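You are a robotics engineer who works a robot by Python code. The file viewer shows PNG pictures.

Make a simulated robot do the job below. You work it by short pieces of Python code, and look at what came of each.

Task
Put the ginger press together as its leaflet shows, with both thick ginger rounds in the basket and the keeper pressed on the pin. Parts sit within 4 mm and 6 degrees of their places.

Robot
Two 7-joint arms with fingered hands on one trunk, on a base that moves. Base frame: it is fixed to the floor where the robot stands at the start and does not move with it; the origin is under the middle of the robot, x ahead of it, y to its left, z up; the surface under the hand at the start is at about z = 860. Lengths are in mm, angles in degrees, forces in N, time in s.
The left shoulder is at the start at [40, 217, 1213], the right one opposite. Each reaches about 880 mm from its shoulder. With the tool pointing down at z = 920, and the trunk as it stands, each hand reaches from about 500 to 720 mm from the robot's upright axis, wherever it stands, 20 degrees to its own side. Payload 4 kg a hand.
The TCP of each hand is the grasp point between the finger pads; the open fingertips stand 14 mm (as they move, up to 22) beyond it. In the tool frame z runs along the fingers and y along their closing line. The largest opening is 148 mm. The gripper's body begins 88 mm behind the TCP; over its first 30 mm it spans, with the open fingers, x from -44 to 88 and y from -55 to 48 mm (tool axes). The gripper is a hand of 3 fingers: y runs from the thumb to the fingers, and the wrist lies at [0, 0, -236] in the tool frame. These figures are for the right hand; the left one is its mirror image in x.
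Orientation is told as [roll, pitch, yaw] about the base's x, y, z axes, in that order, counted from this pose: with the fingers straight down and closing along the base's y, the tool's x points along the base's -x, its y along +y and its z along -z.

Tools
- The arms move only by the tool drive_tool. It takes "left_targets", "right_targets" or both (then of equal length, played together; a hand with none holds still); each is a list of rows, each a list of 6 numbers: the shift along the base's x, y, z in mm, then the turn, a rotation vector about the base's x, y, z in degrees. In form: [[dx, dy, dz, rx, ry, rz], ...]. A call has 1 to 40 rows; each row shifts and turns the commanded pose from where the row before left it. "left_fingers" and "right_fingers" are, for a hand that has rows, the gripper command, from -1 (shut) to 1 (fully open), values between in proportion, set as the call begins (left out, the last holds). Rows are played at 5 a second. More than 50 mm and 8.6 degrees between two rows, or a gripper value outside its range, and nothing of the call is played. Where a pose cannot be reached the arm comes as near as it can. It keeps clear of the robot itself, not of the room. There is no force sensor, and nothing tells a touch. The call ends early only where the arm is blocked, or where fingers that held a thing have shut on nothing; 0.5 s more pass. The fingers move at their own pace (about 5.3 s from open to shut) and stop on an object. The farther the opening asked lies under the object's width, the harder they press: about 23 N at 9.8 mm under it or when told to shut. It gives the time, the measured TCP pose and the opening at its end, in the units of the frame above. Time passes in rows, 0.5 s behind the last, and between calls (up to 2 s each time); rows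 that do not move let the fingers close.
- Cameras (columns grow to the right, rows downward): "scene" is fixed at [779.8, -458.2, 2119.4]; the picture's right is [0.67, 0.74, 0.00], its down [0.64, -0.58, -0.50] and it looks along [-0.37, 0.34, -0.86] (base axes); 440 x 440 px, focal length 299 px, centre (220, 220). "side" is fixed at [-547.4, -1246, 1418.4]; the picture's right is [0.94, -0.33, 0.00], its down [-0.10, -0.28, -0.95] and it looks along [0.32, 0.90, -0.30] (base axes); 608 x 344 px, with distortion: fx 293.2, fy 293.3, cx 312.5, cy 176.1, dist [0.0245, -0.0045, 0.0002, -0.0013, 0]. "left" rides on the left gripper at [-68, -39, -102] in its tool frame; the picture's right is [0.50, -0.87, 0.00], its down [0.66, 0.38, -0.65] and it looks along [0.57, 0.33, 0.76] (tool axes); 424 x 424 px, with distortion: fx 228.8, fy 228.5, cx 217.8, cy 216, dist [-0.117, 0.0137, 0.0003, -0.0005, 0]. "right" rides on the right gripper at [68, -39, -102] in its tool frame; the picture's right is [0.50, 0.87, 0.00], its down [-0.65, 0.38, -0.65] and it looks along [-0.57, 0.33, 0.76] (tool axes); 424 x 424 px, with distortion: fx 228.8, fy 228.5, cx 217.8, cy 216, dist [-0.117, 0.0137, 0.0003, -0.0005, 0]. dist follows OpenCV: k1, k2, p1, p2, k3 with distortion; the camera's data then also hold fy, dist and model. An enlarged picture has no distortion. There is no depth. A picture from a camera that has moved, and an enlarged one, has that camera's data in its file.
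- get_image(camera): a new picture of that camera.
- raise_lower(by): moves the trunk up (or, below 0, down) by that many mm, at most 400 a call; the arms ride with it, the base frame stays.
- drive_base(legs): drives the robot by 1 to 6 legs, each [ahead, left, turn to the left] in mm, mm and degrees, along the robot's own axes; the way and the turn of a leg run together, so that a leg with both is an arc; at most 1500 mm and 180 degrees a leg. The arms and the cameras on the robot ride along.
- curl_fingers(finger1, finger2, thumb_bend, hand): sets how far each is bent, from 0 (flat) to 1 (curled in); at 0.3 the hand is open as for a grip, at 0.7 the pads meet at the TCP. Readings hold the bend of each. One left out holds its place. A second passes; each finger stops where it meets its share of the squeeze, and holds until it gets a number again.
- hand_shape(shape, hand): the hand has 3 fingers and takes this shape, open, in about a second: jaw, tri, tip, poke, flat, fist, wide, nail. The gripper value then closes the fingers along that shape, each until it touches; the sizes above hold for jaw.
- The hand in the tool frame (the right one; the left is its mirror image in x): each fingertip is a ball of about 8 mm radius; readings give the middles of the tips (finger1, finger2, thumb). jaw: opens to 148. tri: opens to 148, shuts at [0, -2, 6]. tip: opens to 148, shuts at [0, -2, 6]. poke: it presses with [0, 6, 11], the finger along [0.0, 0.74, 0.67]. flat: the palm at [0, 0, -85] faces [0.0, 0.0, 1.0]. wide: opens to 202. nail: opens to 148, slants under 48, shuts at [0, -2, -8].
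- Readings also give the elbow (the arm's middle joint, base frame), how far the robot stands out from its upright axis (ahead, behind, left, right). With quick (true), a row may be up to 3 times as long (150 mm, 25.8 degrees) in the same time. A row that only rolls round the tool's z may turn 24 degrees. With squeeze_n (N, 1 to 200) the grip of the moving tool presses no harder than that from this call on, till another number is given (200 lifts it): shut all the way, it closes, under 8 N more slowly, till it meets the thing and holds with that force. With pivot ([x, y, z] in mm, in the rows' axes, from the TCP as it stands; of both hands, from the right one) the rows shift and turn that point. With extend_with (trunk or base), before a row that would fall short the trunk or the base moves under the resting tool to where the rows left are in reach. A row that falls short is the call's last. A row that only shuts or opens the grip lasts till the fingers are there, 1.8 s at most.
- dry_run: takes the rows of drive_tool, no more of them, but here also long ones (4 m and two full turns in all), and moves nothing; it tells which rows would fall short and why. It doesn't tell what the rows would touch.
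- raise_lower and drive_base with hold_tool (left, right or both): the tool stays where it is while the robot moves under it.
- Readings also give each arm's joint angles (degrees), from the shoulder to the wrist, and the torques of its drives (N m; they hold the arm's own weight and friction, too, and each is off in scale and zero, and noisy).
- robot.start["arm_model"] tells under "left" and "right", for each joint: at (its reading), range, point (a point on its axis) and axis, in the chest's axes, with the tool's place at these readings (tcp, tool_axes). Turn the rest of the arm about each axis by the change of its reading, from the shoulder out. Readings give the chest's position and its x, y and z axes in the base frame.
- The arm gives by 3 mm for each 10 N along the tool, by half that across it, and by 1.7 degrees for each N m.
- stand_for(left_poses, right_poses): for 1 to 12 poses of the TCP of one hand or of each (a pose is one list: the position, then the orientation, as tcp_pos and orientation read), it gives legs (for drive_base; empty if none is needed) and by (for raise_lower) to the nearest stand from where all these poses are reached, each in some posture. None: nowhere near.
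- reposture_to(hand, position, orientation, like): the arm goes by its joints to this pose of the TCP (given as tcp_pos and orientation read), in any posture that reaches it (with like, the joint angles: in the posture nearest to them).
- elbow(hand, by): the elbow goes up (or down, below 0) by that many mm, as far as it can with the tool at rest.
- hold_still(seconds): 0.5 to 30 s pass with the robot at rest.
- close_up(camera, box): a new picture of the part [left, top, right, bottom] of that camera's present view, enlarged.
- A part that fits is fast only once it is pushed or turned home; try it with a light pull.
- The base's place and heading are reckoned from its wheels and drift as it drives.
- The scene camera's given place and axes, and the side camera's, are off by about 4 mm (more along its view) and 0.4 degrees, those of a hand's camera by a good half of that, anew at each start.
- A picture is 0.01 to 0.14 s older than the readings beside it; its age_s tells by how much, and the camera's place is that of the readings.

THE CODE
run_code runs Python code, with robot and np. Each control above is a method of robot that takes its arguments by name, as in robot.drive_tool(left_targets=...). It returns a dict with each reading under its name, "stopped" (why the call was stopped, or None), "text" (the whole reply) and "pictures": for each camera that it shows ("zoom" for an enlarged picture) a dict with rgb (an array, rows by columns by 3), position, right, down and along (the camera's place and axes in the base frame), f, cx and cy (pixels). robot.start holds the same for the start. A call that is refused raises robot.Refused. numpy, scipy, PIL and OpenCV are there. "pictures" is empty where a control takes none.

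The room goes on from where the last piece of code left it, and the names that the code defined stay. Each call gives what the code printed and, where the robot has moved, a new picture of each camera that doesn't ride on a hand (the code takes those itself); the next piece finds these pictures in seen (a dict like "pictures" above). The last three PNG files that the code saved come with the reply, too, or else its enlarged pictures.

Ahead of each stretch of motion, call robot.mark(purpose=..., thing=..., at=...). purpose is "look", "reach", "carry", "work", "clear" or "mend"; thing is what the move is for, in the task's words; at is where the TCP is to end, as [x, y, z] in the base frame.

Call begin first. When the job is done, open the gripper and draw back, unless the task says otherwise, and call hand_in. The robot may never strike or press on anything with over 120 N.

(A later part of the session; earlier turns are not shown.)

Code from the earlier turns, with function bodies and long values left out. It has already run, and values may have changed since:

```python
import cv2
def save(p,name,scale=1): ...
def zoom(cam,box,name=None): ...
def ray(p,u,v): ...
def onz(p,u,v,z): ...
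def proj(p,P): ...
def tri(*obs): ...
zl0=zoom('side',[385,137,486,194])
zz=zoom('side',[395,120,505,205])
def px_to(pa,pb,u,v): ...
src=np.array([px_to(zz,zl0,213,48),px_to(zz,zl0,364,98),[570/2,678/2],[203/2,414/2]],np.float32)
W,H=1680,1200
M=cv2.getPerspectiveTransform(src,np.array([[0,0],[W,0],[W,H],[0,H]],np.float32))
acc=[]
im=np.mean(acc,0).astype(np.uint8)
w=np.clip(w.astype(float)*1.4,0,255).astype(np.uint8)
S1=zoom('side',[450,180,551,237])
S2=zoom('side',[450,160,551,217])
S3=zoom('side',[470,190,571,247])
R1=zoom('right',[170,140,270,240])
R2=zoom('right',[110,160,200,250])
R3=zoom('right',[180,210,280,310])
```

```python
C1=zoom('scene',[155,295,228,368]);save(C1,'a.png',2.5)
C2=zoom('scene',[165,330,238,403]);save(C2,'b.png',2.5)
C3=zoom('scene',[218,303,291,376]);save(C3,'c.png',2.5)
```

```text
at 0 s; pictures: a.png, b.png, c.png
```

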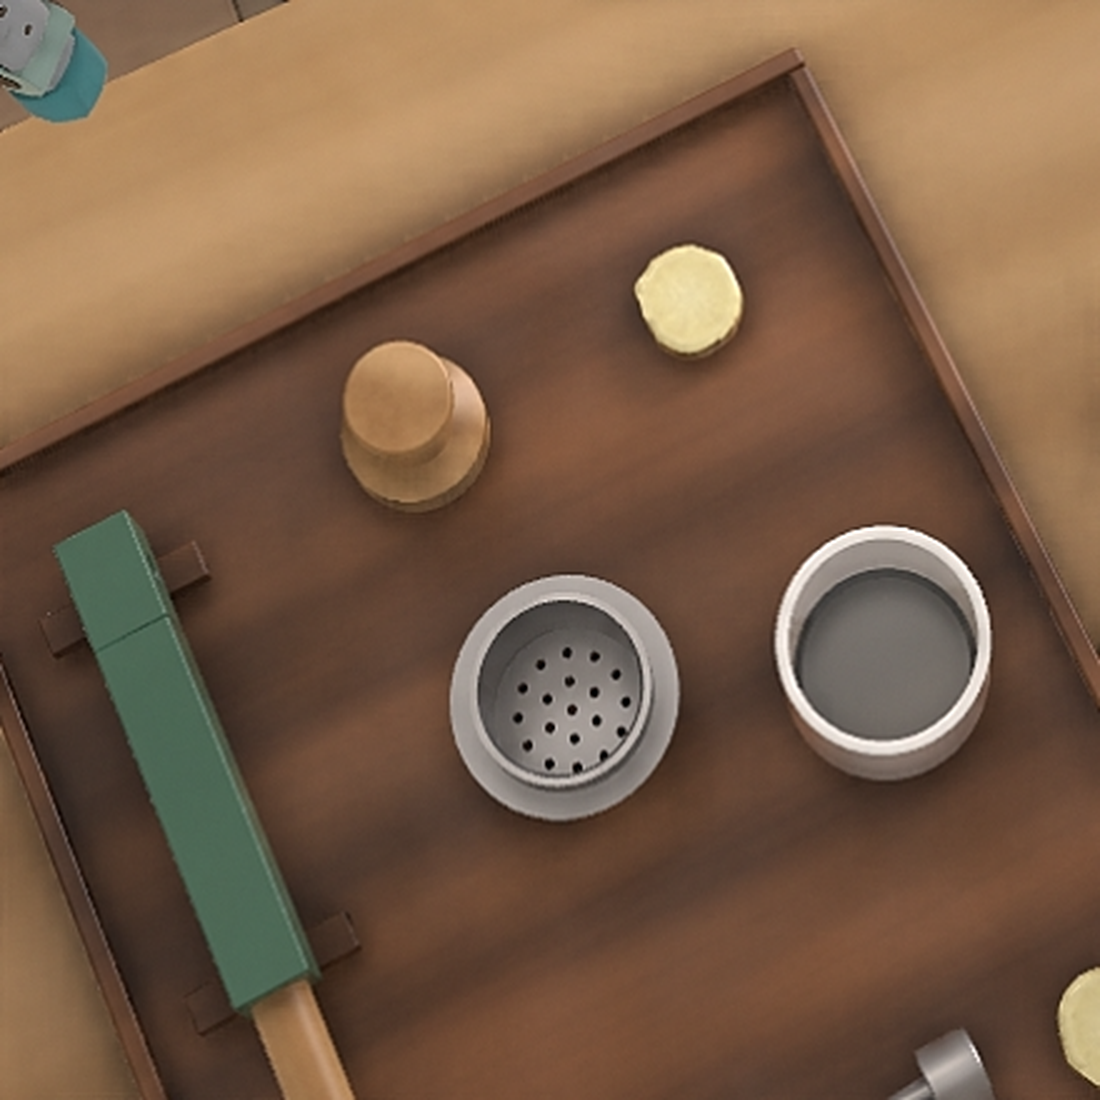

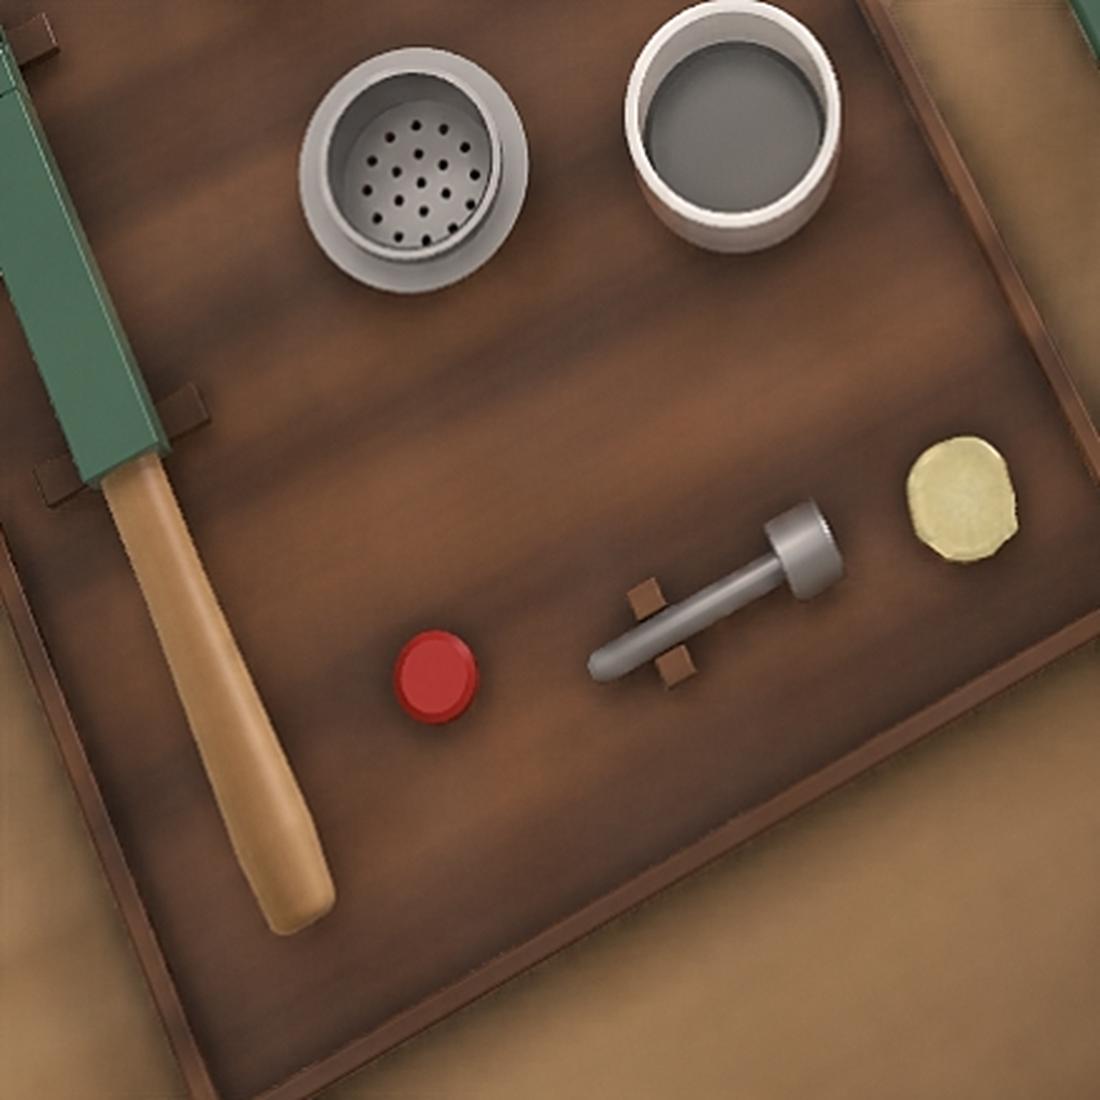

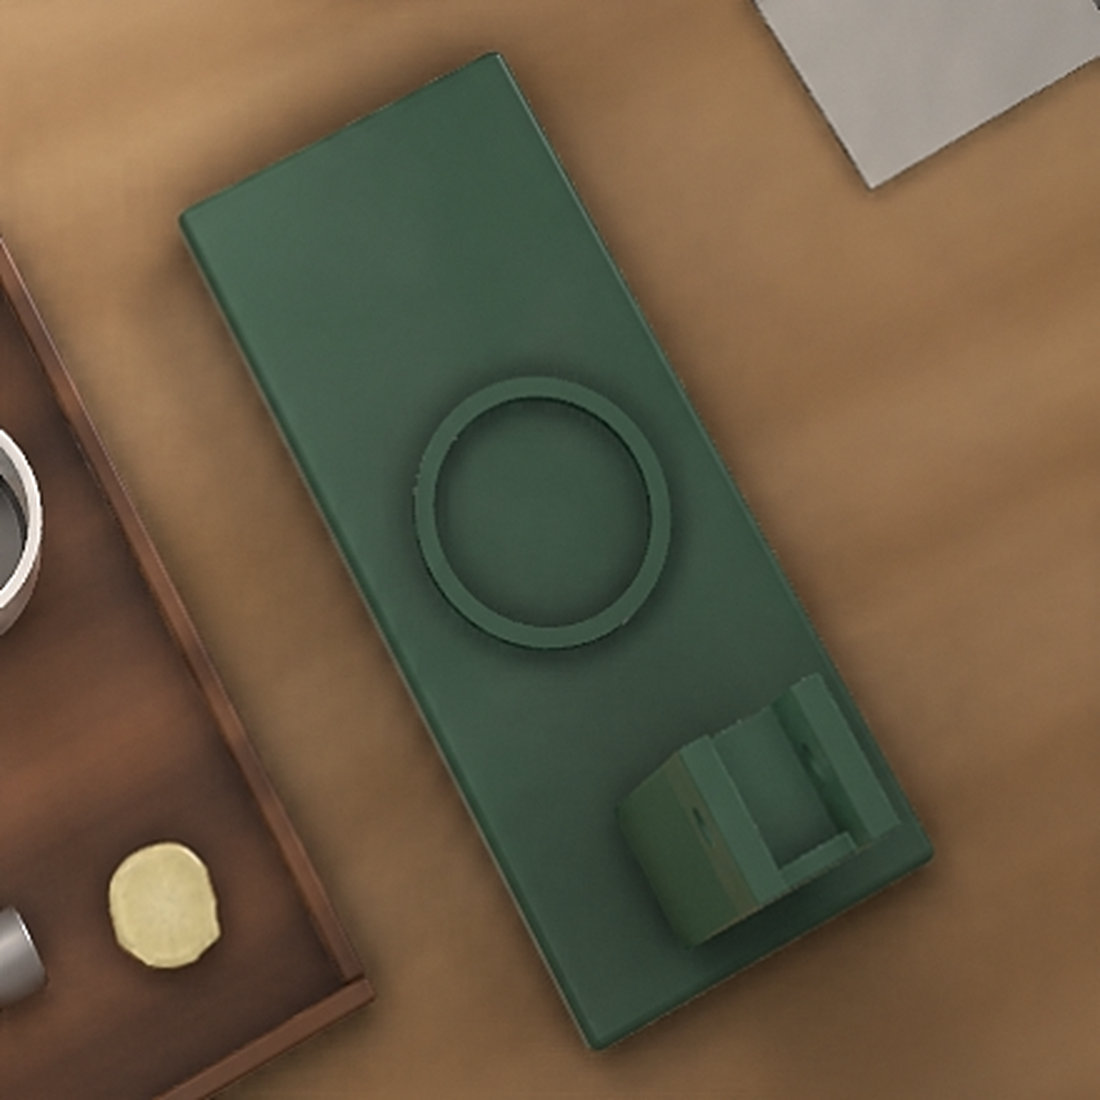

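```python
from scipy.optimize import least_squares
from scipy.spatial.transform import Rotation as Rot
s=2.5
OBS={
'cup':[('scene',C1,883,640),('right',R1,438,872),('side',S1,684,336)],
'basket':[('scene',C1,562,690),('right',R1,249,565),('side',S1,767,468)],
'plunger':[('scene',C1,398,397),('right',R1,516,303),('side',S1,516,449)],
'g1':[('scene',C1,689,299),('right',R1,785,444),('side',S1,329,479)],
'g2':[('scene',C2,962,498),('right',R1,193,1006),('side',S1,948,435)],
'keeper':[('scene',C2,436,677),('right',R2,470,506),('side',S1,1221,606)],
'ring':[('scene',C3,543,513),('right',R3,551,449),('side',S1,567,264)],
'lev_hr':[('scene',C2,85,483),('right',R2,406,129),('side',S1,1135,646)],
'lev_hl':[('scene',C2,160,444),('right',R2,503,198),('side',S1,1083,613)],
'lev_pr':[('scene',C1,55,548),('side',S1,694,659)],
'lev_pl':[('scene',C1,125,511),('side',S1,646,627)],
'lev_hole':[('side',S1,737,706)],
'st_nr':[('scene',C3,185,218),('right',R3,757,128),('side',S2,326,645)],
'st_nl':[('scene',C3,497,55),('right',R3,990,322),('side',S2,168,538)],
'st_fr':[('scene',C3,597,1043),('right',R3,134,532),('side',S2,993,628)],
'tray_fl':[('scene',C3,374,997),('right',R3,96,402),('side',S1,988,388)],
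'hole_r':[('scene',C3,703,822),('right',R3,263,921),('side',S2,917,262)],
'post_fr':[('scene',C3,757,905),('right',R3,205,1015),('side',S2,985,211)],
'post_nr':[('scene',C3,678,751),('side',S2,876,213)],
'post_nl':[('scene',C3,819,674),('side',S2,801,182)],
'post_fl':[('scene',C3,900,824),('side',S2,908,181)],
'postb_nr':[('scene',C3,616,803),('right',R3,319,522),('side',S2,805,592)],
'postb_fr':[('scene',C3,690,945),('right',R3,233,577),('side',S2,905,590)],
'pin_tip':[('scene',C2,592,668),('right',R2,575,634),('side',S1,1176,570)],
}
del OBS['lev_hole']
def corr(p,c):
    q=dict(p);Rm=Rot.from_rotvec(np.radians(c[3:])).as_matrix()
    q['position']=np.array(p['position'])+c[:3]
    for k in('right','down','along'):q[k]=Rm@np.array(p[k])
    return q
names=list(OBS)
X0=np.array([tri(*[(p,u/s,v/s) for _,p,u,v in OBS[n]])[0] for n in names])
cams=['scene','side','right'];sig={'scene':(4,.4),'side':(4,.4),'right':(2.3,.25)}
def res(x):
    C={c:x[6*i:6*i+6] for i,c in enumerate(cams)};X=x[18:].reshape(-1,3);r=[]
    for n,P in zip(names,X):
        for c,p,u,v in OBS[n]:
            r+=list((proj(corr(p,C[c]),P)[0]-[u/s,v/s])/0.8)
    for c in cams:r+=list(C[c][:3]/sig[c][0])+list(C[c][3:]/sig[c][1])
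    return np.array(r)
sol=least_squares(res,np.r_[np.zeros(18),X0.ravel()],loss='soft_l1')
CC={c:sol.x[6*i:6*i+6] for i,c in enumerate(cams)}
print({c:v.round(2) for c,v in CC.items()},np.sqrt(np.mean(sol.fun**2)))
PT={n:P for n,P in zip(names,sol.x[18:].reshape(-1,3))}
for n,P0 in zip(names,X0):print(n,PT[n].round(1),P0)
```

```text
{'scene': array([ 0.44, -0.21, -0.48, -0.09, -0.27,  0.12]), 'side': array([-0.58,  0.73,  1.98,  0.11, -0.15,  0.28]), 'right': array([ 0.05, -0.17, -0.44,  0.08,  0.  , -0.06])} 0.6045372002116858
cup [ 632.6 -354.   916.6] [ 631.5 -355.9  913.8]
basket [ 586.4 -421.1  909. ] [ 585.2 -422.9  906. ]
plunger [ 505.9 -407.9  921. ] [ 504.6 -409.5  918.2]
g1 [ 528.  -332.3  876.4] [ 526.9 -333.8  873.7]
g2 [ 733.9 -367.9  876.4] [ 732.8 -370.   873.1]
keeper [ 676.8 -490.5  883.7] [ 675.5 -492.6  880.4]
ring [ 733.  -233.2  882.3] [ 732.1 -235.2  879.2]
lev_hr [ 588.8 -526.5  903.1] [ 587.2 -528.6  899.8]
lev_hl [ 594.  -508.   902.8] [ 592.6 -510.   899.7]
lev_pr [ 472.1 -495.5  903.4] [ 468.4 -498.6  899.7]
lev_pl [ 477.  -476.9  903.3] [ 473.4 -480.1  899.5]
st_nr [ 615.5 -249.4  876.1] [ 614.6 -251.1  873.2]
st_nl [ 641.6 -157.7  875.8] [ 640.7 -159.5  873.2]
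st_fr [ 827.9 -310.2  876.4] [ 826.9 -312.4  873. ]
tray_fl [ 783.8 -343.   874.8] [ 782.7 -345.1  871.4]
hole_r [ 808.6 -274.1  991.9] [ 807.8 -276.2  988.7]
post_fr [ 827.6 -279.5 1008.4] [ 826.8 -281.6 1005.3]
post_nr [ 793.8 -269.5 1008.2] [ 792.5 -272.5 1002.4]
post_nl [ 804.4 -234.  1007.7] [ 803.4 -237.1 1001.9]
post_fl [ 838.2 -243.9 1007.9] [ 837.3 -247.2 1001.8]
postb_nr [ 794.5 -269.4  878.8] [ 793.3 -271.5  875.7]
postb_fr [ 828.7 -278.3  878.4] [ 827.8 -280.5  875. ]
pin_tip [ 701.  -461.1  879.1] [ 699.9 -463.2  875.4]
at 0 s; pictures: none, as the robot has not moved
```

```python
A1=zoom('side',[270,170,578,344]);save(A1,'a.png',2.5)
A2=zoom('side',[430,60,608,165]);save(A2,'b.png',2.5)
A3=zoom('scene',[110,110,440,440]);save(A3,'c.png',2.5)
```

```text
at 0 s; pictures: a.png, b.png, c.png
```

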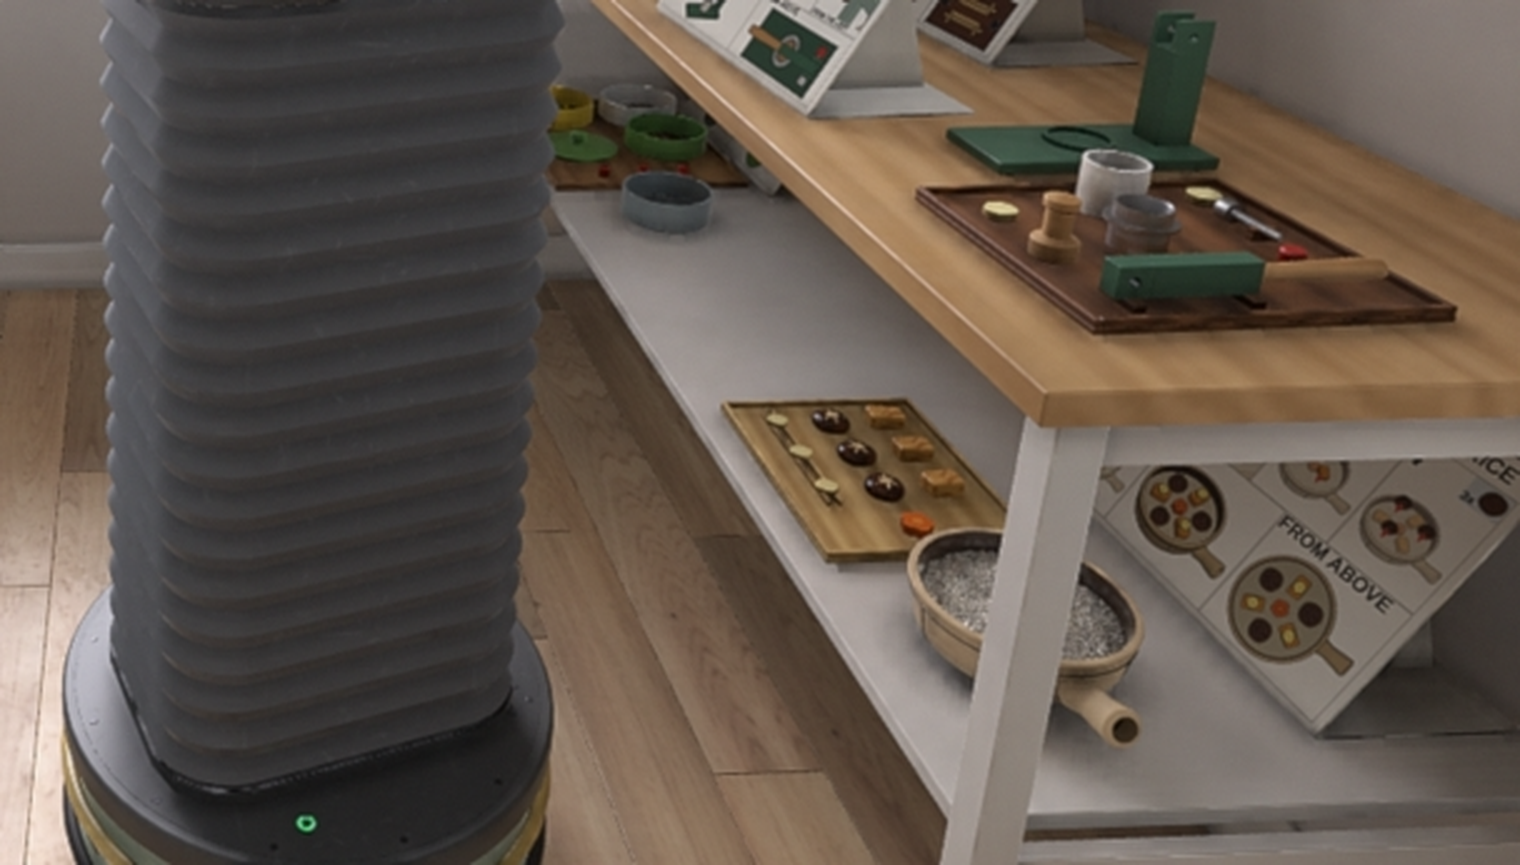

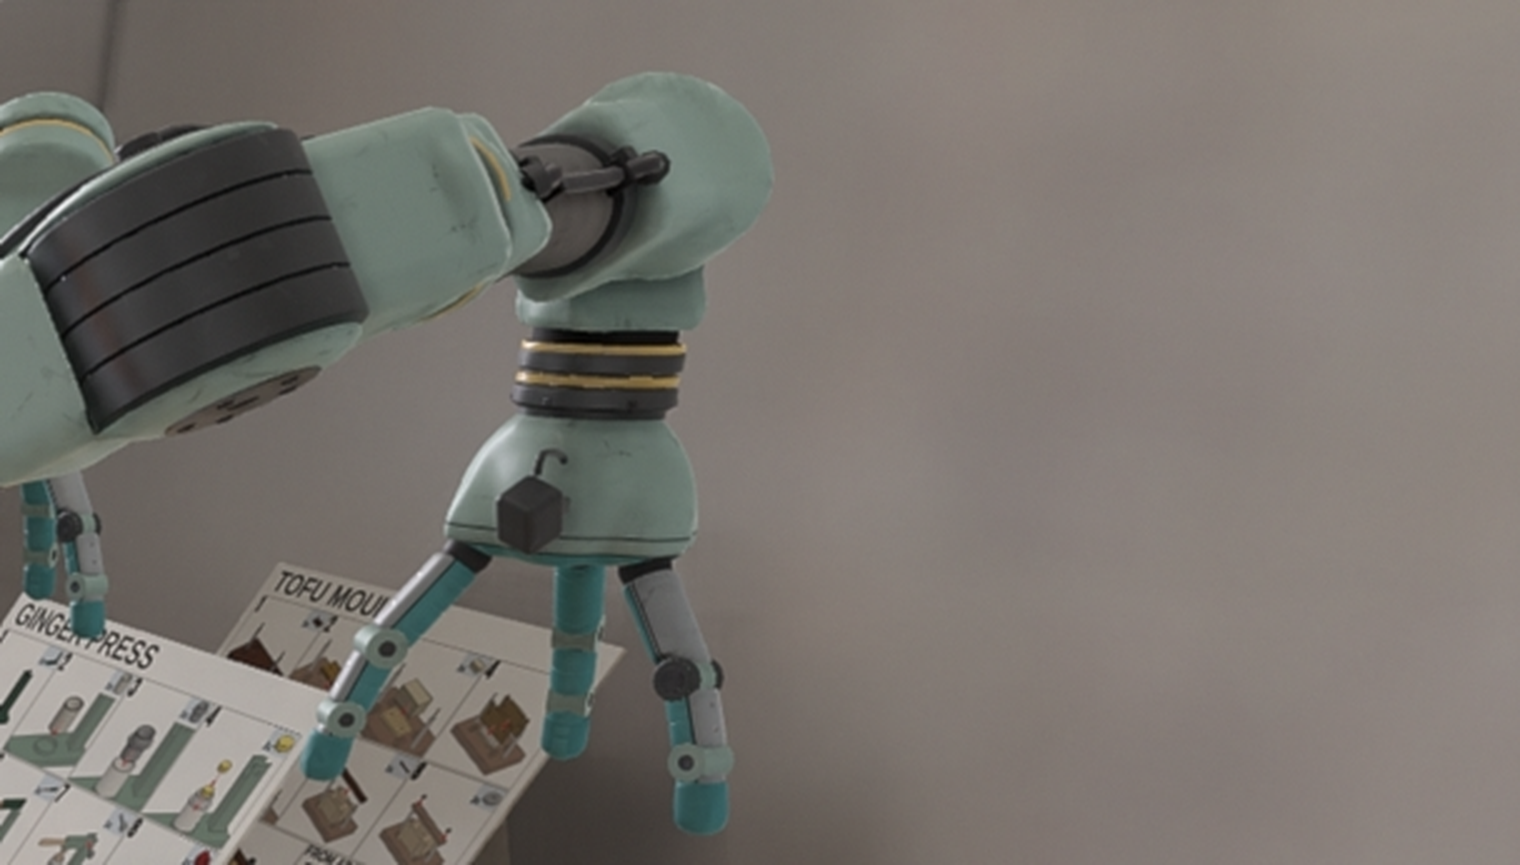

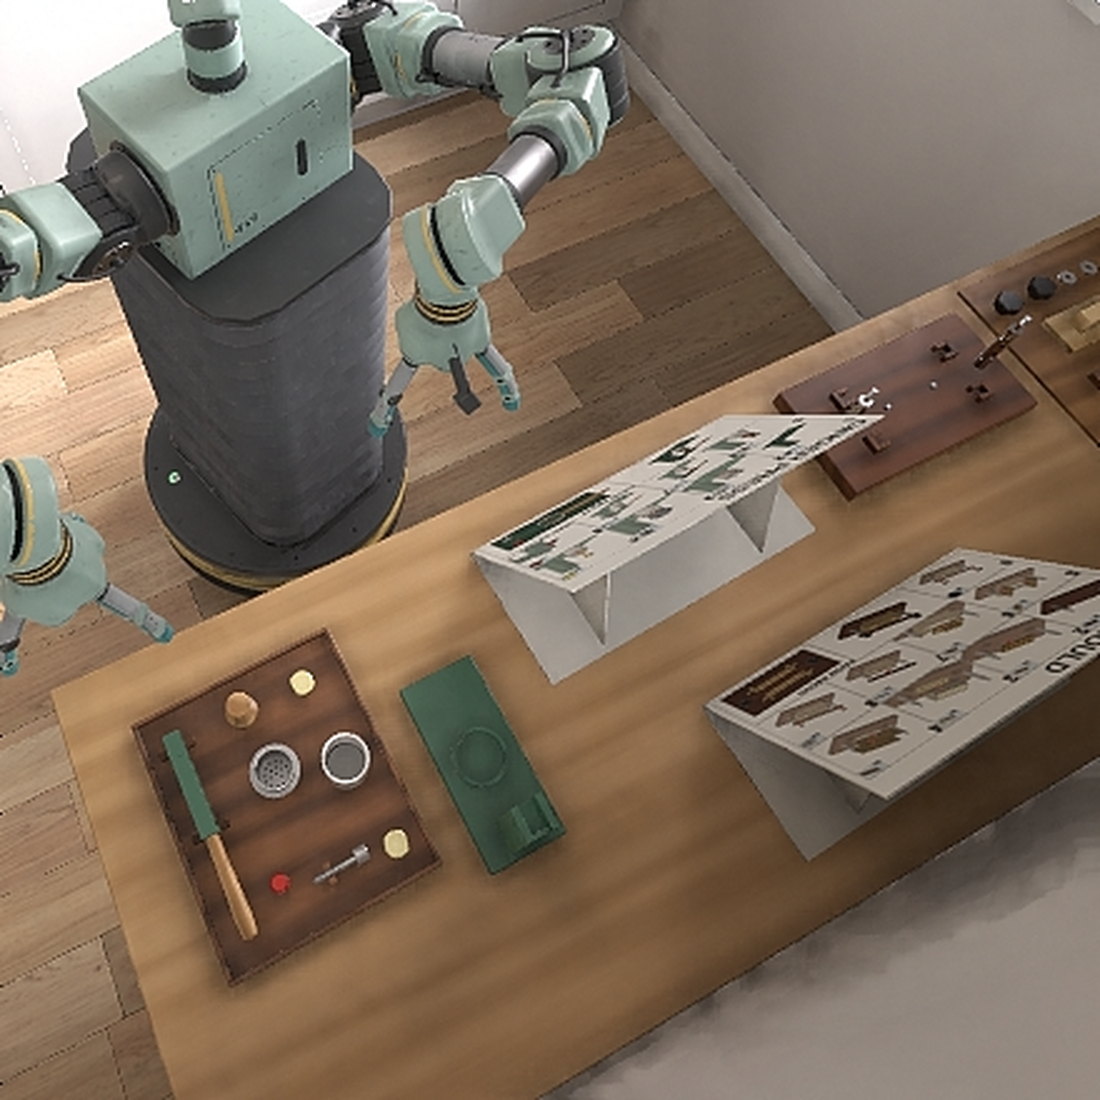

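```python
TH=-16.0
def setframe(o,th):
    global O,TH,av,bv,zv
    O=np.array([o[0],o[1],0.]);TH=th
    av=np.array([np.cos(np.radians(th)),np.sin(np.radians(th)),0]);bv=np.array([-av[1],av[0],0]);zv=np.array([0,0,1.])
setframe([816,-256.7],-16.0)
def ab(P):
    P=np.array(P,float)-O;return np.stack([P@av,P@bv,P@zv],-1).round(1)
def W_(a,b,z):return O+a*av+b*bv+z*zv
cA3=corr(A3,CC['scene']);cA1=corr(A1,CC['side']);cA2=corr(A2,CC['side'])
for n,u,v in [('tab corner',52,690),('tab edge',400,534),('tab edge2',850,330),('leaf br',471,554),('leaf plate',553,684),('tofu br',705,708),('tofu plate',809,860),('wall',600,1070),('wall',1000,820)]:
    print(n,ab(onz(cA3,u/s,v/s,860)))
print('leaf top',ab(onz(cA3,571/s,591/s,1124)),ab(onz(cA3,884/s,416/s,1124)))
print('tofu top',ab(tri((cA3,888/s,799/s),(cA2,624/s,650/s))[0]))
print('column',[onz(cA3,u/s,v/s,1090).round() for u,v in [(255,322),(385,230),(390,190),(215,320)]])
print('shelf edge z if a=-350:')
for u,v in [(560,215),(945,820)]:
    o,d=ray(cA1,u/s,v/s);t=(-350-(o-O)@av)/(d@av);print(ab(o+t*d))
for n in PT:print(n,ab(PT[n]))
print(ab([0,0,0]))
def dia(p,c,uv1,uv2,z):
    q=corr(p,CC[c]);return round(np.linalg.norm(onz(q,uv1[0]/s,uv1[1]/s,z)-onz(q,uv2[0]/s,uv2[1]/s,z)),1)
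print('cup',dia(C1,'scene',(775,640),(991,640),916.6),dia(C1,'scene',(790,640),(977,640),916.6))
print('basket',dia(C1,'scene',(471,690),(653,690),909),dia(C1,'scene',(479,690),(644,690),909),dia(C1,'scene',(450,697),(680,697),893))
print('ring',dia(C3,'scene',(416,513),(670,513),882),dia(C3,'scene',(434,513),(652,513),882))
print('plunger',dia(R1,'right',(436,300),(597,300),919),dia(R1,'right',(455,215),(573,215),900),dia(R1,'right',(412,190),(618,190),882))
print('g1',dia(C1,'scene',(637,299),(742,299),876),'g2',dia(C2,'scene',(907,498),(1016,498),876),dia(C2,'scene',(962,436),(962,561),876))
print('keeper',dia(C2,'scene',(394,677),(479,677),882))
q=corr(C2,CC['scene'])
for n,u,v in [('head',765,527),('head',812,499),('head',845,571),('head',798,599),('shaft',772,553),('shaft',785,581),('tip',590,657),('tip',603,682),('handle end',305,922)]:
    print(n,ab(onz(q,u/s,v/s,877 if n!='handle end' else 893)))
H1=zoom('side',[455,110,525,165]);save(H1,'a.png',2.5)
```

```text
tab corner [-387.3 -430.4  860. ]
tab edge [-378.5   44.9  860. ]
tab edge2 [-367.9  792.9  860. ]
leaf br [-312.8  116.1  860. ]
leaf plate [-122.4  125.4  860. ]
tofu br [-16.4 276.7 860. ]
tofu plate [172.5 284.1 860. ]
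wall [233.2 -35.6 860. ]
wall [236.7 509.1 860. ]
leaf top [-163.4  121.4 1124. ] [-179.6  543.4 1124. ]
tofu top [ 132.1  279.9 1124.2]
column [array([ 204., -118., 1090.]), array([ 207.,   95., 1090.]), array([ 163.,  145., 1090.]), array([ 169., -153., 1090.])]
shelf edge z if a=-350:
[-350.   814.2  434.1]
[-350.  -362.6  400. ]
cup [-149.4 -144.1  916.6]
basket [-175.4 -221.3  909. ]
plunger [-256.4 -230.8  921. ]
g1 [-256.  -152.   876.4]
g2 [ -48.3 -129.5  876.4]
keeper [ -69.4 -263.1  883.7]
ring [-8.630e+01 -3.000e-01  8.823e+02]
lev_hr [-144.1 -321.9  903.1]
lev_hl [-144.1 -302.8  902.8]
lev_pr [-264.7 -324.3  903.4]
lev_pl [-265.1 -305.2  903.3]
st_nr [-194.7  -48.2  876.1]
st_nl [-195.    47.1  875.8]
st_fr [ 26.2 -48.1 876.4]
tray_fl [ -7.2 -91.9 874.8]
hole_r [ -2.4 -18.7 991.9]
post_fr [  17.4  -18.7 1008.4]
post_nr [ -17.8  -18.4 1008.2]
post_nl [ -17.4   18.6 1007.7]
post_fl [  17.8   18.4 1007.9]
postb_nr [-17.2 -18.1 878.8]
postb_fr [ 18.2 -17.3 878.4]
pin_tip [ -54.2 -228.1  879.1]
[-855.1   21.8    0. ]
cup 54.2 46.9
basket 45.7 41.5 58.5
ring 65.7 56.4
plunger 27.8 20.9 37.9
g1 28.2 g2 27.2 28.2
keeper 20.7
head [ -64.  -176.7  877. ]
head [ -64.5 -163.4  877. ]
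head [ -46.4 -163.2  877. ]
head [ -45.9 -176.3  877. ]
shaft [ -58.  -177.7  877. ]
shaft [ -50.9 -177.5  877. ]
tip [ -57.  -227.7  877. ]
tip [ -50.6 -227.2  877. ]
handle end [ -35.  -311.1  893. ]
at 0 s; pictures: a.png
```

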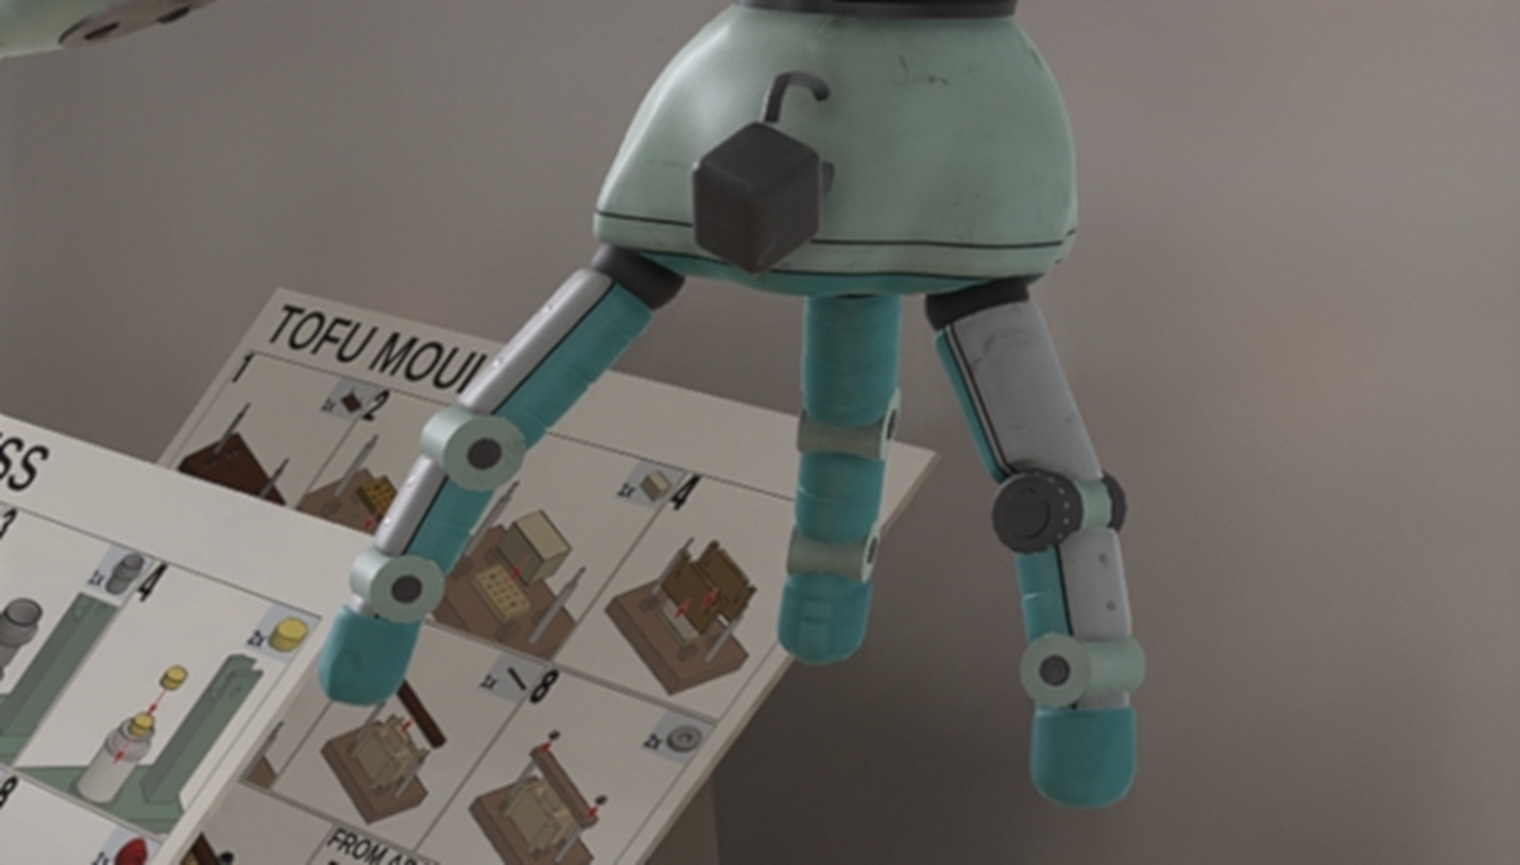

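```python
AM=robot.start['arm_model']
def fk(hand,q):
    m=AM[hand];T=np.eye(4);pts=[]
    for i in range(7):
        p=np.array(m['point'][i]);a=np.array(m['axis'][i]);a=a/np.linalg.norm(a)
        pts.append(T[:3,:3]@p+T[:3,3])
        Rm=Rot.from_rotvec(a*np.radians(q[i]-m['at'][i])).as_matrix()
        A=np.eye(4);A[:3,:3]=Rm;A[:3,3]=p-Rm@p;T=T@A
    return T[:3,:3]@np.array(m['tcp'])+T[:3,3],T[:3,:3]@np.array(m['tool_axes']).T,np.array(pts)
for h in AM:
    P=np.array(AM[h]['point']);print(np.linalg.norm(P[3]-P[1]),np.linalg.norm(P[5]-P[3]))
    q=np.array(AM[h]['at']);
    for q4 in (2,10,20,30,45):
        q[3]=q4;pts=fk(h,q)[2];print(q4,np.linalg.norm(pts[5]-pts[1]).round(),end='; ')
R0=np.diag([-1.,1,-1])
def ori2R(o):return Rot.from_euler('xyz',o,degrees=True).as_matrix()@R0
def R2ori(Rm):return Rot.from_matrix(Rm@R0).as_euler('xyz',degrees=True)
def rot(ax,d):return Rot.from_rotvec(np.array(ax,float)/np.linalg.norm(ax)*np.radians(d)).as_matrix()
def down(psi):return rot(zv,TH+psi)@R0
def pose(P,Rm):return [float(x) for x in np.r_[P,R2ori(Rm)].round(1)]
Rk_pick=rot(zv,-45)@rot(bv,-50)@down(90)
Rk_put=rot(bv,-10)@rot(av,-40)@down(180)
print('\n',Rk_pick.round(2),Rk_put.round(2))
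rp=[pose(W_(-149,-144,910),down(30)),pose(W_(-86,0,920),down(30)),pose(W_(-86,0,1040),down(30)),pose(W_(-48,-129,885),down(30)),pose(W_(-256,-152,885),down(30)),pose(W_(-190,-313,900),down(0)),pose(W_(-65,0,1050),down(180)),pose(W_(-55,-165,885),down(180)),pose(W_(-2,-30,1000),rot(bv,-10)@down(0))]
lp=[pose(W_(-69,-263,885),Rk_pick),pose(W_(-2,40,992),Rk_put)]
r=robot.stand_for(left_poses=lp,right_poses=rp);print(r['text'])
print(W_(-635,-30,0))
A4=zoom('side',[280,100,420,200]);save(A4,'a.png',2.5)
A5=zoom('scene',[125,105,245,225]);save(A5,'b.png',2.5)
```

```text
366.4823188095164 279.4152107527434
2 644.0; 10 646.0; 20 644.0; 30 637.0; 45 618.0; 366.46355889774367 279.41089814107113
2 644.0; 10 646.0; 20 644.0; 30 637.0; 45 618.0; 
 [[-0.87 -0.31  0.37]
 [-0.48  0.56 -0.67]
 [-0.   -0.77 -0.64]] [[ 0.95 -0.32 -0.05]
 [-0.27 -0.71 -0.65]
 [ 0.17  0.63 -0.75]]
legs: None
by: None
[ 197.3297024  -110.50812993    0.        ]
at 0 s; pictures: scene, side, a.png, b.png
```

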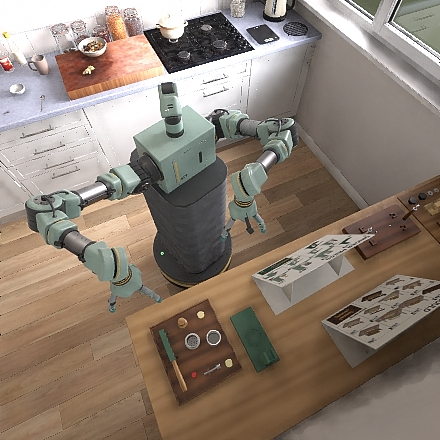

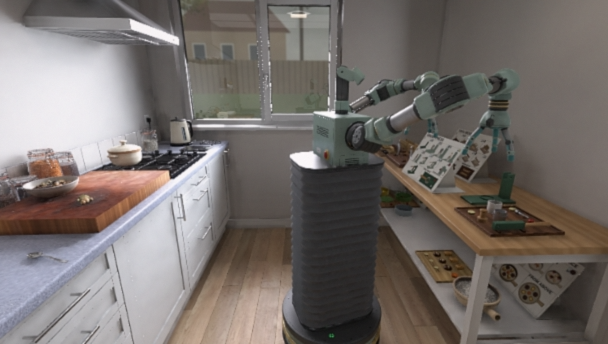

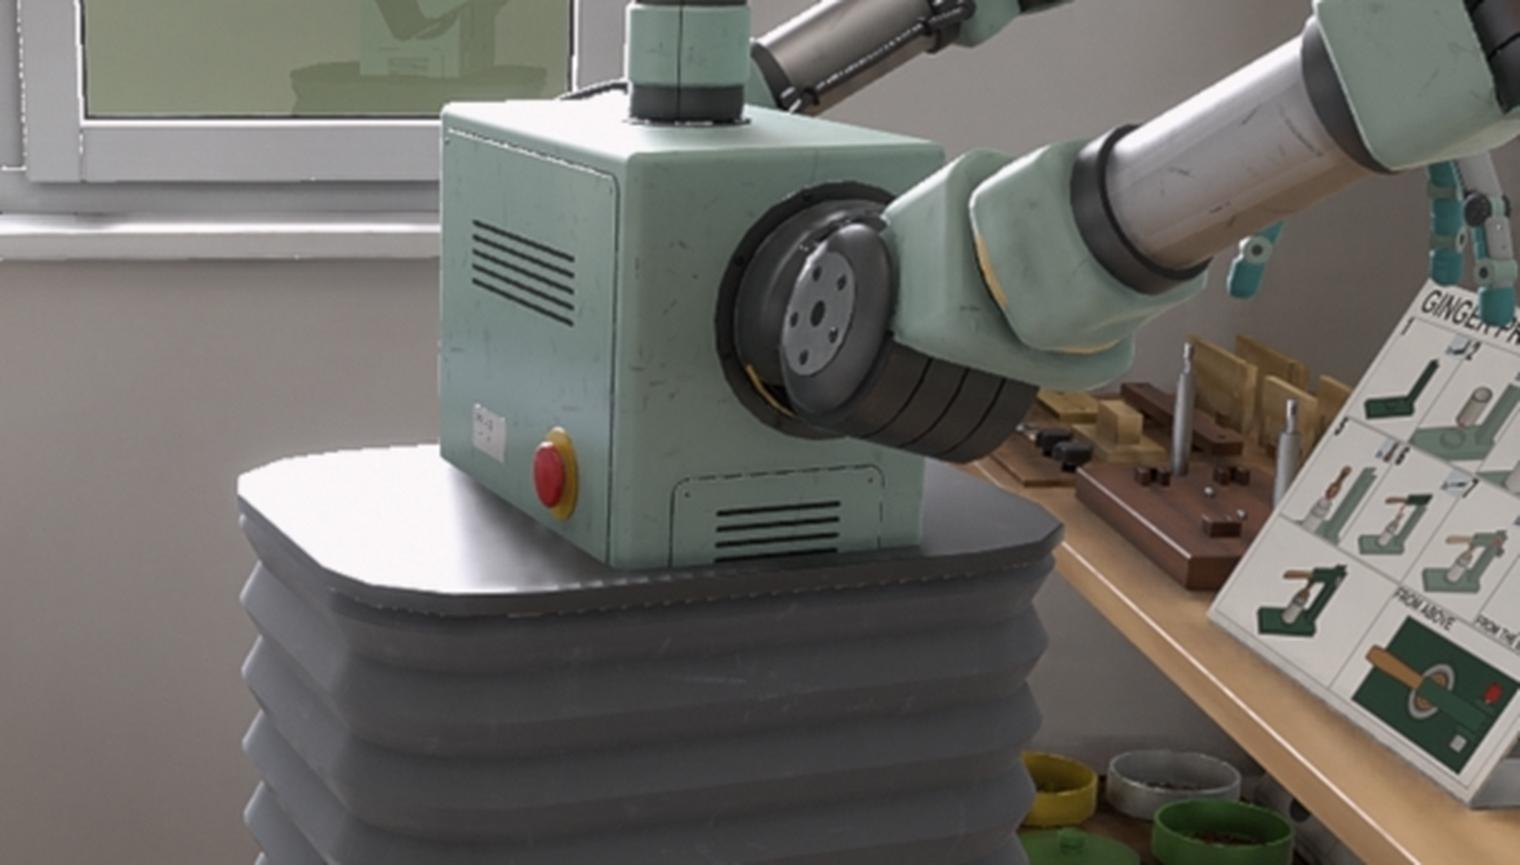

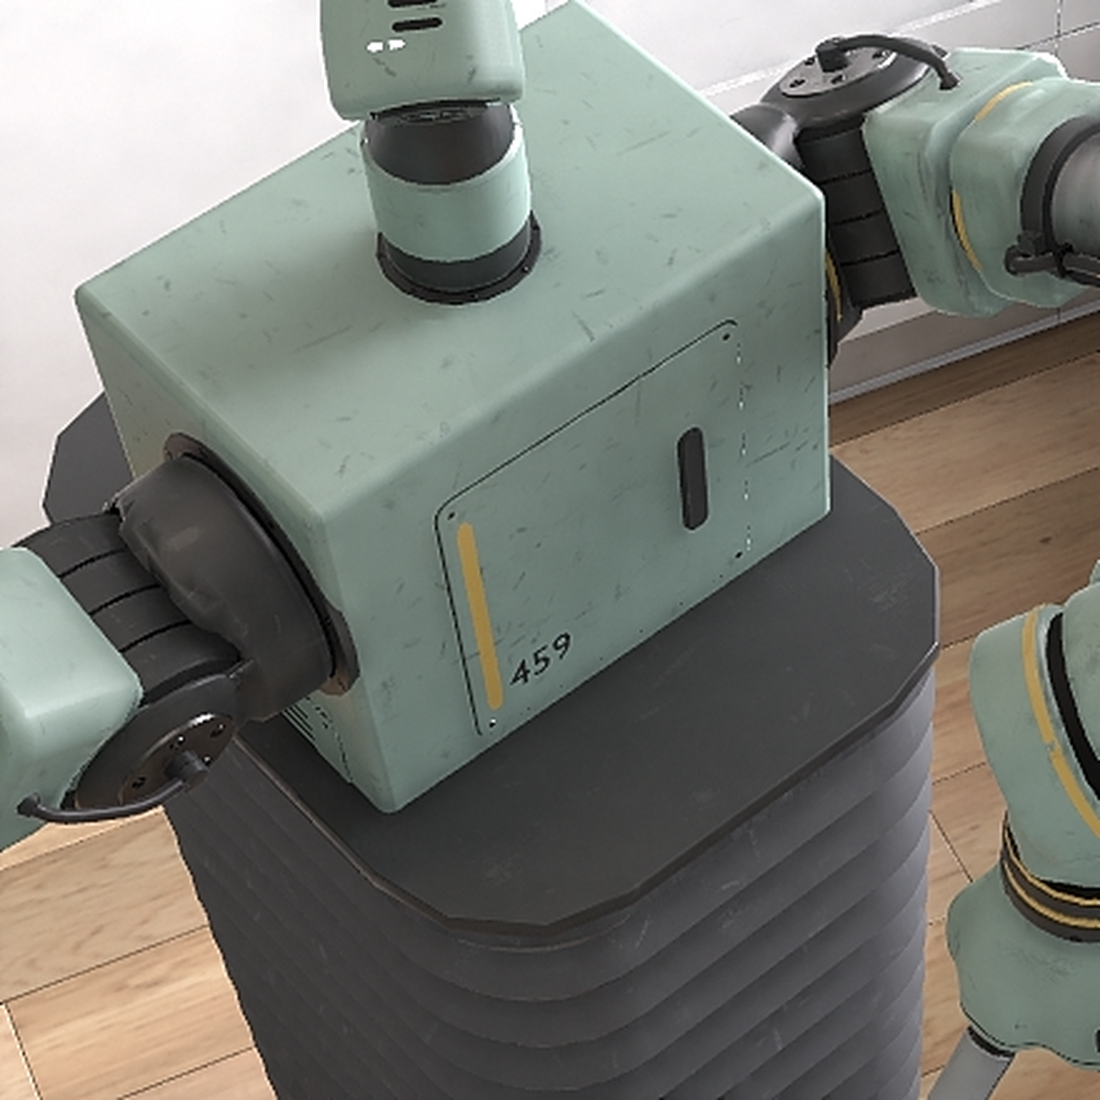

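```python
cA4=corr(A4,CC['side']);cA5=corr(A5,CC['scene'])
Pc=tri((cA4,921/s,545/s),(cA5,392/s,812/s));print(Pc)
print([onz(cA5,u/s,v/s,Pc[0][2]).round() for u,v in [(545,925),(640,890),(880,710),(935,645)]])
def ik_all(hand,P,Rm,chest,Rc,n=40,seed=0):
    m=AM[hand];lo,hi=np.array(m['range']).T;rng=np.random.default_rng(seed)
    Pl=Rc.T@(P-chest);Rl=Rc.T@Rm;out=[]
    def f(q):
        p,R_,_=fk(hand,q);return np.r_[p-Pl,3*Rot.from_matrix(R_@Rl.T).as_rotvec(degrees=True)]
    for i in range(n):
        q0=np.array(m['at']) if i==0 else np.clip(np.array(m['at'])+rng.normal(0,35,7)+np.r_[np.zeros(6),rng.uniform(-150,150)],lo+1,hi-1)
        r=least_squares(f,q0,bounds=(lo,hi),max_nfev=40)
        if np.linalg.norm(r.fun)<1:
            pts=fk(hand,r.x)[2];out.append((r.x.round(),ab(chest+Rc@pts[3]).round()))
    return out
chest=W_(-632,-30,1212);Rc=rot(zv,-16)
for h,ps in (('right',rp),('left',lp)):
    for p in ps:
        Rm=ori2R(p[3:]);wr=np.array(p[:3])-236*Rm[:,2]
        sh=chest+Rc@np.array(AM[h]['point'][1])
        o=ik_all(h,np.array(p[:3]),Rm,chest,Rc,n=5)
        print(h,ab(p[:3]),'dist',round(np.linalg.norm(wr-sh)),len(o));
        for x in o[:3]:print('    ',x)
```

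```text
(array([ 102.9, -136.4, 1089.8]), [1.2, 1.2])
[array([ 196., -122., 1090.]), array([ 210.,  -79., 1090.]), array([ 208.,   69., 1090.]), array([ 197.,  114., 1090.])]
right [-149. -144.  910.] dist 464 1
     (array([  77.,   29.,  -84.,  100., -137.,  112.,   94.]), array([-270., -396., 1144.]))
right [-86.  -0. 920.] dist 569 1
     (array([  71.,    1.,  -67.,   68., -163.,  129.,   74.]), array([-246., -224., 1108.]))
right [ -86.   -0. 1040.] dist 569 0
right [ -48. -129.  885.] dist 568 2
     (array([  73.,   17.,  -75.,   68., -147.,  114.,   71.]), array([-252., -320., 1115.]))
     (array([  90.,   16., -110.,   68., -107.,   85.,   86.]), array([-238., -317., 1204.]))
right [-256. -152.  885.] dist 365 1
     (array([  60.,   33.,  -71.,  124., -159.,  132.,   96.]), array([-313., -419., 1061.]))
right [-190. -313.  900.] dist 420 3
     (array([ -66.,  137.,   37.,  111., -100.,   60.,  131.]), array([-333., -481., 1307.]))
     (array([  53.,   49.,  -52.,  111., -158.,  133.,   92.]), array([-382., -506., 1074.]))
     (array([  65.,   54.,  -71.,  111., -142.,  115.,  106.]), array([-375., -522., 1124.]))
right [ -65.   -0. 1050.] dist 589 0
right [ -55.  -164.9  885. ] dist 555 2
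     (array([  66.,   20.,  -62.,   73., -161.,  125.,  -89.]), array([-268., -342., 1084.]))
     (array([  76.,   23.,  -83.,   73., -136.,  107.,  -74.]), array([-257., -358., 1137.]))
right [  -2.  -30. 1000.] dist 594 1
     (array([  86.,    3.,  -76.,   58., -147.,  114.,  105.]), array([-231., -233., 1193.]))
left [ -69. -263.  885.] dist 544 3
     (array([  72.,   -4.,  -99.,   77., -163.,   52.,   47.]), array([-253.,  131., 1098.]))
     (array([  81.,   -7., -113.,   77., -159.,   45.,   65.]), array([-243.,  117., 1148.]))
     (array([  73.,   -4., -100.,   77., -162.,   52.,   48.]), array([-252.,  131., 1101.]))
left [ -2.  40. 992.] dist 565 2
     (array([ 110.,   18., -147.,   69., -163.,  -46.,  -91.]), array([-256.,  284., 1310.]))
     (array([ 110.,   18., -146.,   69., -164.,  -46.,  -90.]), array([-257.,  286., 1308.]))
at 0 s; pictures: none, as the robot has not moved
```

```python
def rm(a,t):
    K=np.array([[0,-a[2],a[1]],[a[2],0,-a[0]],[-a[1],a[0],0]]);return np.eye(3)+np.sin(t)*K+(1-np.cos(t))*K@K
AMn={h:dict(p=np.array(m['point']),a=np.array(m['axis'])/np.linalg.norm(m['axis'],axis=1)[:,None],at=np.array(m['at']),tcp=np.array(m['tcp']),R=Rot.from_matrix(np.array(m['tool_axes']).T).as_matrix(),rng=np.array(m['range'])) for h,m in AM.items()}
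def fk2(hand,q):
    m=AMn[hand];Rt=np.eye(3);t=np.zeros(3);pts=[];ax=[]
    for i in range(7):
        pts.append(Rt@m['p'][i]+t);ax.append(Rt@m['a'][i])
        Rm=rm(m['a'][i],np.radians(q[i]-m['at'][i]));t=t+Rt@(m['p'][i]-Rm@m['p'][i]);Rt=Rt@Rm
    return Rt@m['tcp']+t,Rt@m['R'],np.array(pts),np.array(ax)
def ik(hand,P,Rm,ez,q0,chest,Rc):
    Pl=Rc.T@(P-chest);Rl=Rc.T@Rm;q=np.array(q0,float)
    for it in range(150):
        p,R_,pts,ax=fk2(hand,q)
        e=np.r_[Pl-p,200*Rot.from_matrix(Rl@R_.T).as_rotvec(),ez-chest[2]-pts[3][2]]
        if np.linalg.norm(e)<.3:break
        J=np.vstack([np.cross(ax,p-pts).T,200*ax.T,np.r_[np.cross(ax,pts[3]-pts)[:3,2],np.zeros(4)]])
        dq=np.degrees(np.linalg.solve(J.T@J+25*np.eye(7),J.T@e));q+=dq*min(1,10/np.abs(dq).max())
    ok=np.linalg.norm(e)<1;rg=AMn[hand]['rng']
    return q,ok,min((q-rg[:,0]).min(),(rg[:,1]-q).min()),ab(chest+Rc@pts[3]).round(),ab(chest+Rc@pts[5]).round()
def show(h,P,Rm,ezs=(1150,1200,1250,1300),q0=None):
    for ez in ezs:
        q,ok,mg,el,wr=ik(h,P,Rm,ez,AMn[h]['at'] if q0 is None else q0,chest,Rc)
        if ok:print('   ',q.round(),'margin',round(mg),'el',el,'wr',wr)
for h,ps in (('right',[rp[i] for i in (1,2,5,6,7,8)]),('left',lp)):
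    for p in ps:
        print(h,ab(p[:3]),p[3:]);show(h,np.array(p[:3]),ori2R(p[3:]),q0=None if h=='left' else [90,40,-100,90,-110,100,-60 if p[5]>90 else 70])
```

```text
right [-86.  -0. 920.] [0.0, 0.0, 14.0]
    [  79.    3.  -82.   68. -140.  113.   87.] margin 24 el [-236. -236. 1150.] wr [ -86.   -0. 1156.]
    [  88.    3.  -99.   68. -117.   97.   95.] margin 26 el [-230. -235. 1200.] wr [ -86.   -0. 1156.]
    [  98.    0. -117.   68.  -94.   81.   99.] margin 23 el [-233. -218. 1250.] wr [ -86.   -0. 1156.]
    [ 107.   -7. -139.   68.  -64.   64.   96.] margin 8 el [-247. -177. 1300.] wr [ -86.   -0. 1156.]
right [ -86.   -0. 1040.] [0.0, 0.0, 14.0]
    [  77.   -4.  -50.   68. -208.  177.   31.] margin -44 el [-239. -198. 1150.] wr [ -86.   -0. 1276.]
    [  86.    2.  -70.   68. -153.  136.   72.] margin 11 el [-231. -227. 1200.] wr [ -86.    0. 1276.]
    [  95.    4.  -87.   68. -125.  117.   86.] margin 27 el [-232. -237. 1250.] wr [ -86.   -0. 1276.]
    [ 105.    3. -105.   68. -101.  100.   91.] margin 26 el [-241. -231. 1300.] wr [ -86.   -0. 1276.]
right [-190. -313.  900.] [0.0, 0.0, -16.0]
    [  73.   55.  -82.  111. -135.  107.  112.] margin 29 el [-371. -526. 1150.] wr [-190. -313. 1136.]
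    [  88.   55. -102.  111. -124.   92.  120.] margin 33 el [-361. -524. 1200.] wr [-190. -313. 1136.]
    [ 102.   51. -122.  111. -113.   78.  126.] margin 25 el [-349. -512. 1250.] wr [-190. -313. 1136.]
    [ 113.   44. -140.  111. -102.   62.  131.] margin 7 el [-336. -486. 1300.] wr [-190. -313. 1136.]
right [ -65.   -0. 1050.] [0.0, 0.0, 164.0]
    [  86.   -2.  -64.   60. -163.  142.  -88.] margin 1 el [-232. -207. 1200.] wr [ -65.   -0. 1286.]
    [  95.    1.  -85.   60. -129.  120.  -72.] margin 24 el [-233. -221. 1250.] wr [ -65.   -0. 1286.]
    [ 105.    0. -105.   60. -101.  102.  -65.] margin 23 el [-242. -216. 1300.] wr [ -65.   -0. 1286.]
right [ -55.  -164.9  885. ] [0.0, 0.0, 164.0]
    [  79.   23.  -88.   73. -131.  102.  -72.] margin 33 el [-254. -359. 1150.] wr [ -55. -165. 1121.]
    [  89.   22. -107.   73. -111.   87.  -65.] margin 40 el [-247. -352. 1200.] wr [ -55. -165. 1121.]
    [  99.   17. -127.   73.  -89.   71.  -62.] margin 20 el [-242. -328. 1250.] wr [ -55. -165. 1121.]
    [ 108.    6. -152.   73.  -55.   53.  -69.] margin -5 el [-242. -271. 1300.] wr [ -55. -165. 1121.]
right [  -2.  -30. 1000.] [0.0, -10.0, -16.0]
    [  77.   -1.  -56.   58. -176.  130.   89.] margin -12 el [-237. -214. 1150.] wr [ -43.  -30. 1232.]
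    [  87.    3.  -79.   58. -143.  112.  107.] margin 21 el [-230. -235. 1200.] wr [ -43.  -30. 1232.]
    [  96.    3. -100.   58. -116.   95.  116.] margin 26 el [-232. -235. 1250.] wr [ -43.  -30. 1232.]
    [ 106.   -1. -124.   58.  -87.   78.  119.] margin 22 el [-242. -214. 1300.] wr [ -43.  -30. 1232.]
left [ -69. -263.  885.] [-50.0, -0.0, 29.0]
    [  82.   -7. -114.   77. -159.   44.   66.] margin 5 el [-243.  116. 1150.] wr [-197. -135. 1036.]
    [  91.  -13. -129.   77. -160.   36.   89.] margin 4 el [-245.   86. 1200.] wr [-197. -135. 1036.]
    [ 101.  -23. -148.   77. -172.   28.  128.] margin -8 el [-269.   30. 1250.] wr [-197. -135. 1036.]
left [ -2.  40. 992.] [40.0, 10.0, 164.0]
    [ 78.  29. -74.  69. -97.  76.  98.] margin 52 el [-269.  341. 1150.] wr [ -33.  192. 1170.]
    [ 88.  30. -96.  69. -76.  63.  97.] margin 51 el [-265.  345. 1200.] wr [ -33.  192. 1170.]
    [  99.   27. -117.   69.  -50.   52.   90.] margin 30 el [-261.  332. 1250.] wr [ -33.  192. 1170.]
    [ 108.   20. -141.   69.  -15.   46.   71.] margin 6 el [-257.  296. 1300.] wr [ -33.  192. 1170.]
at 0 s; pictures: none, as the robot has not moved
```

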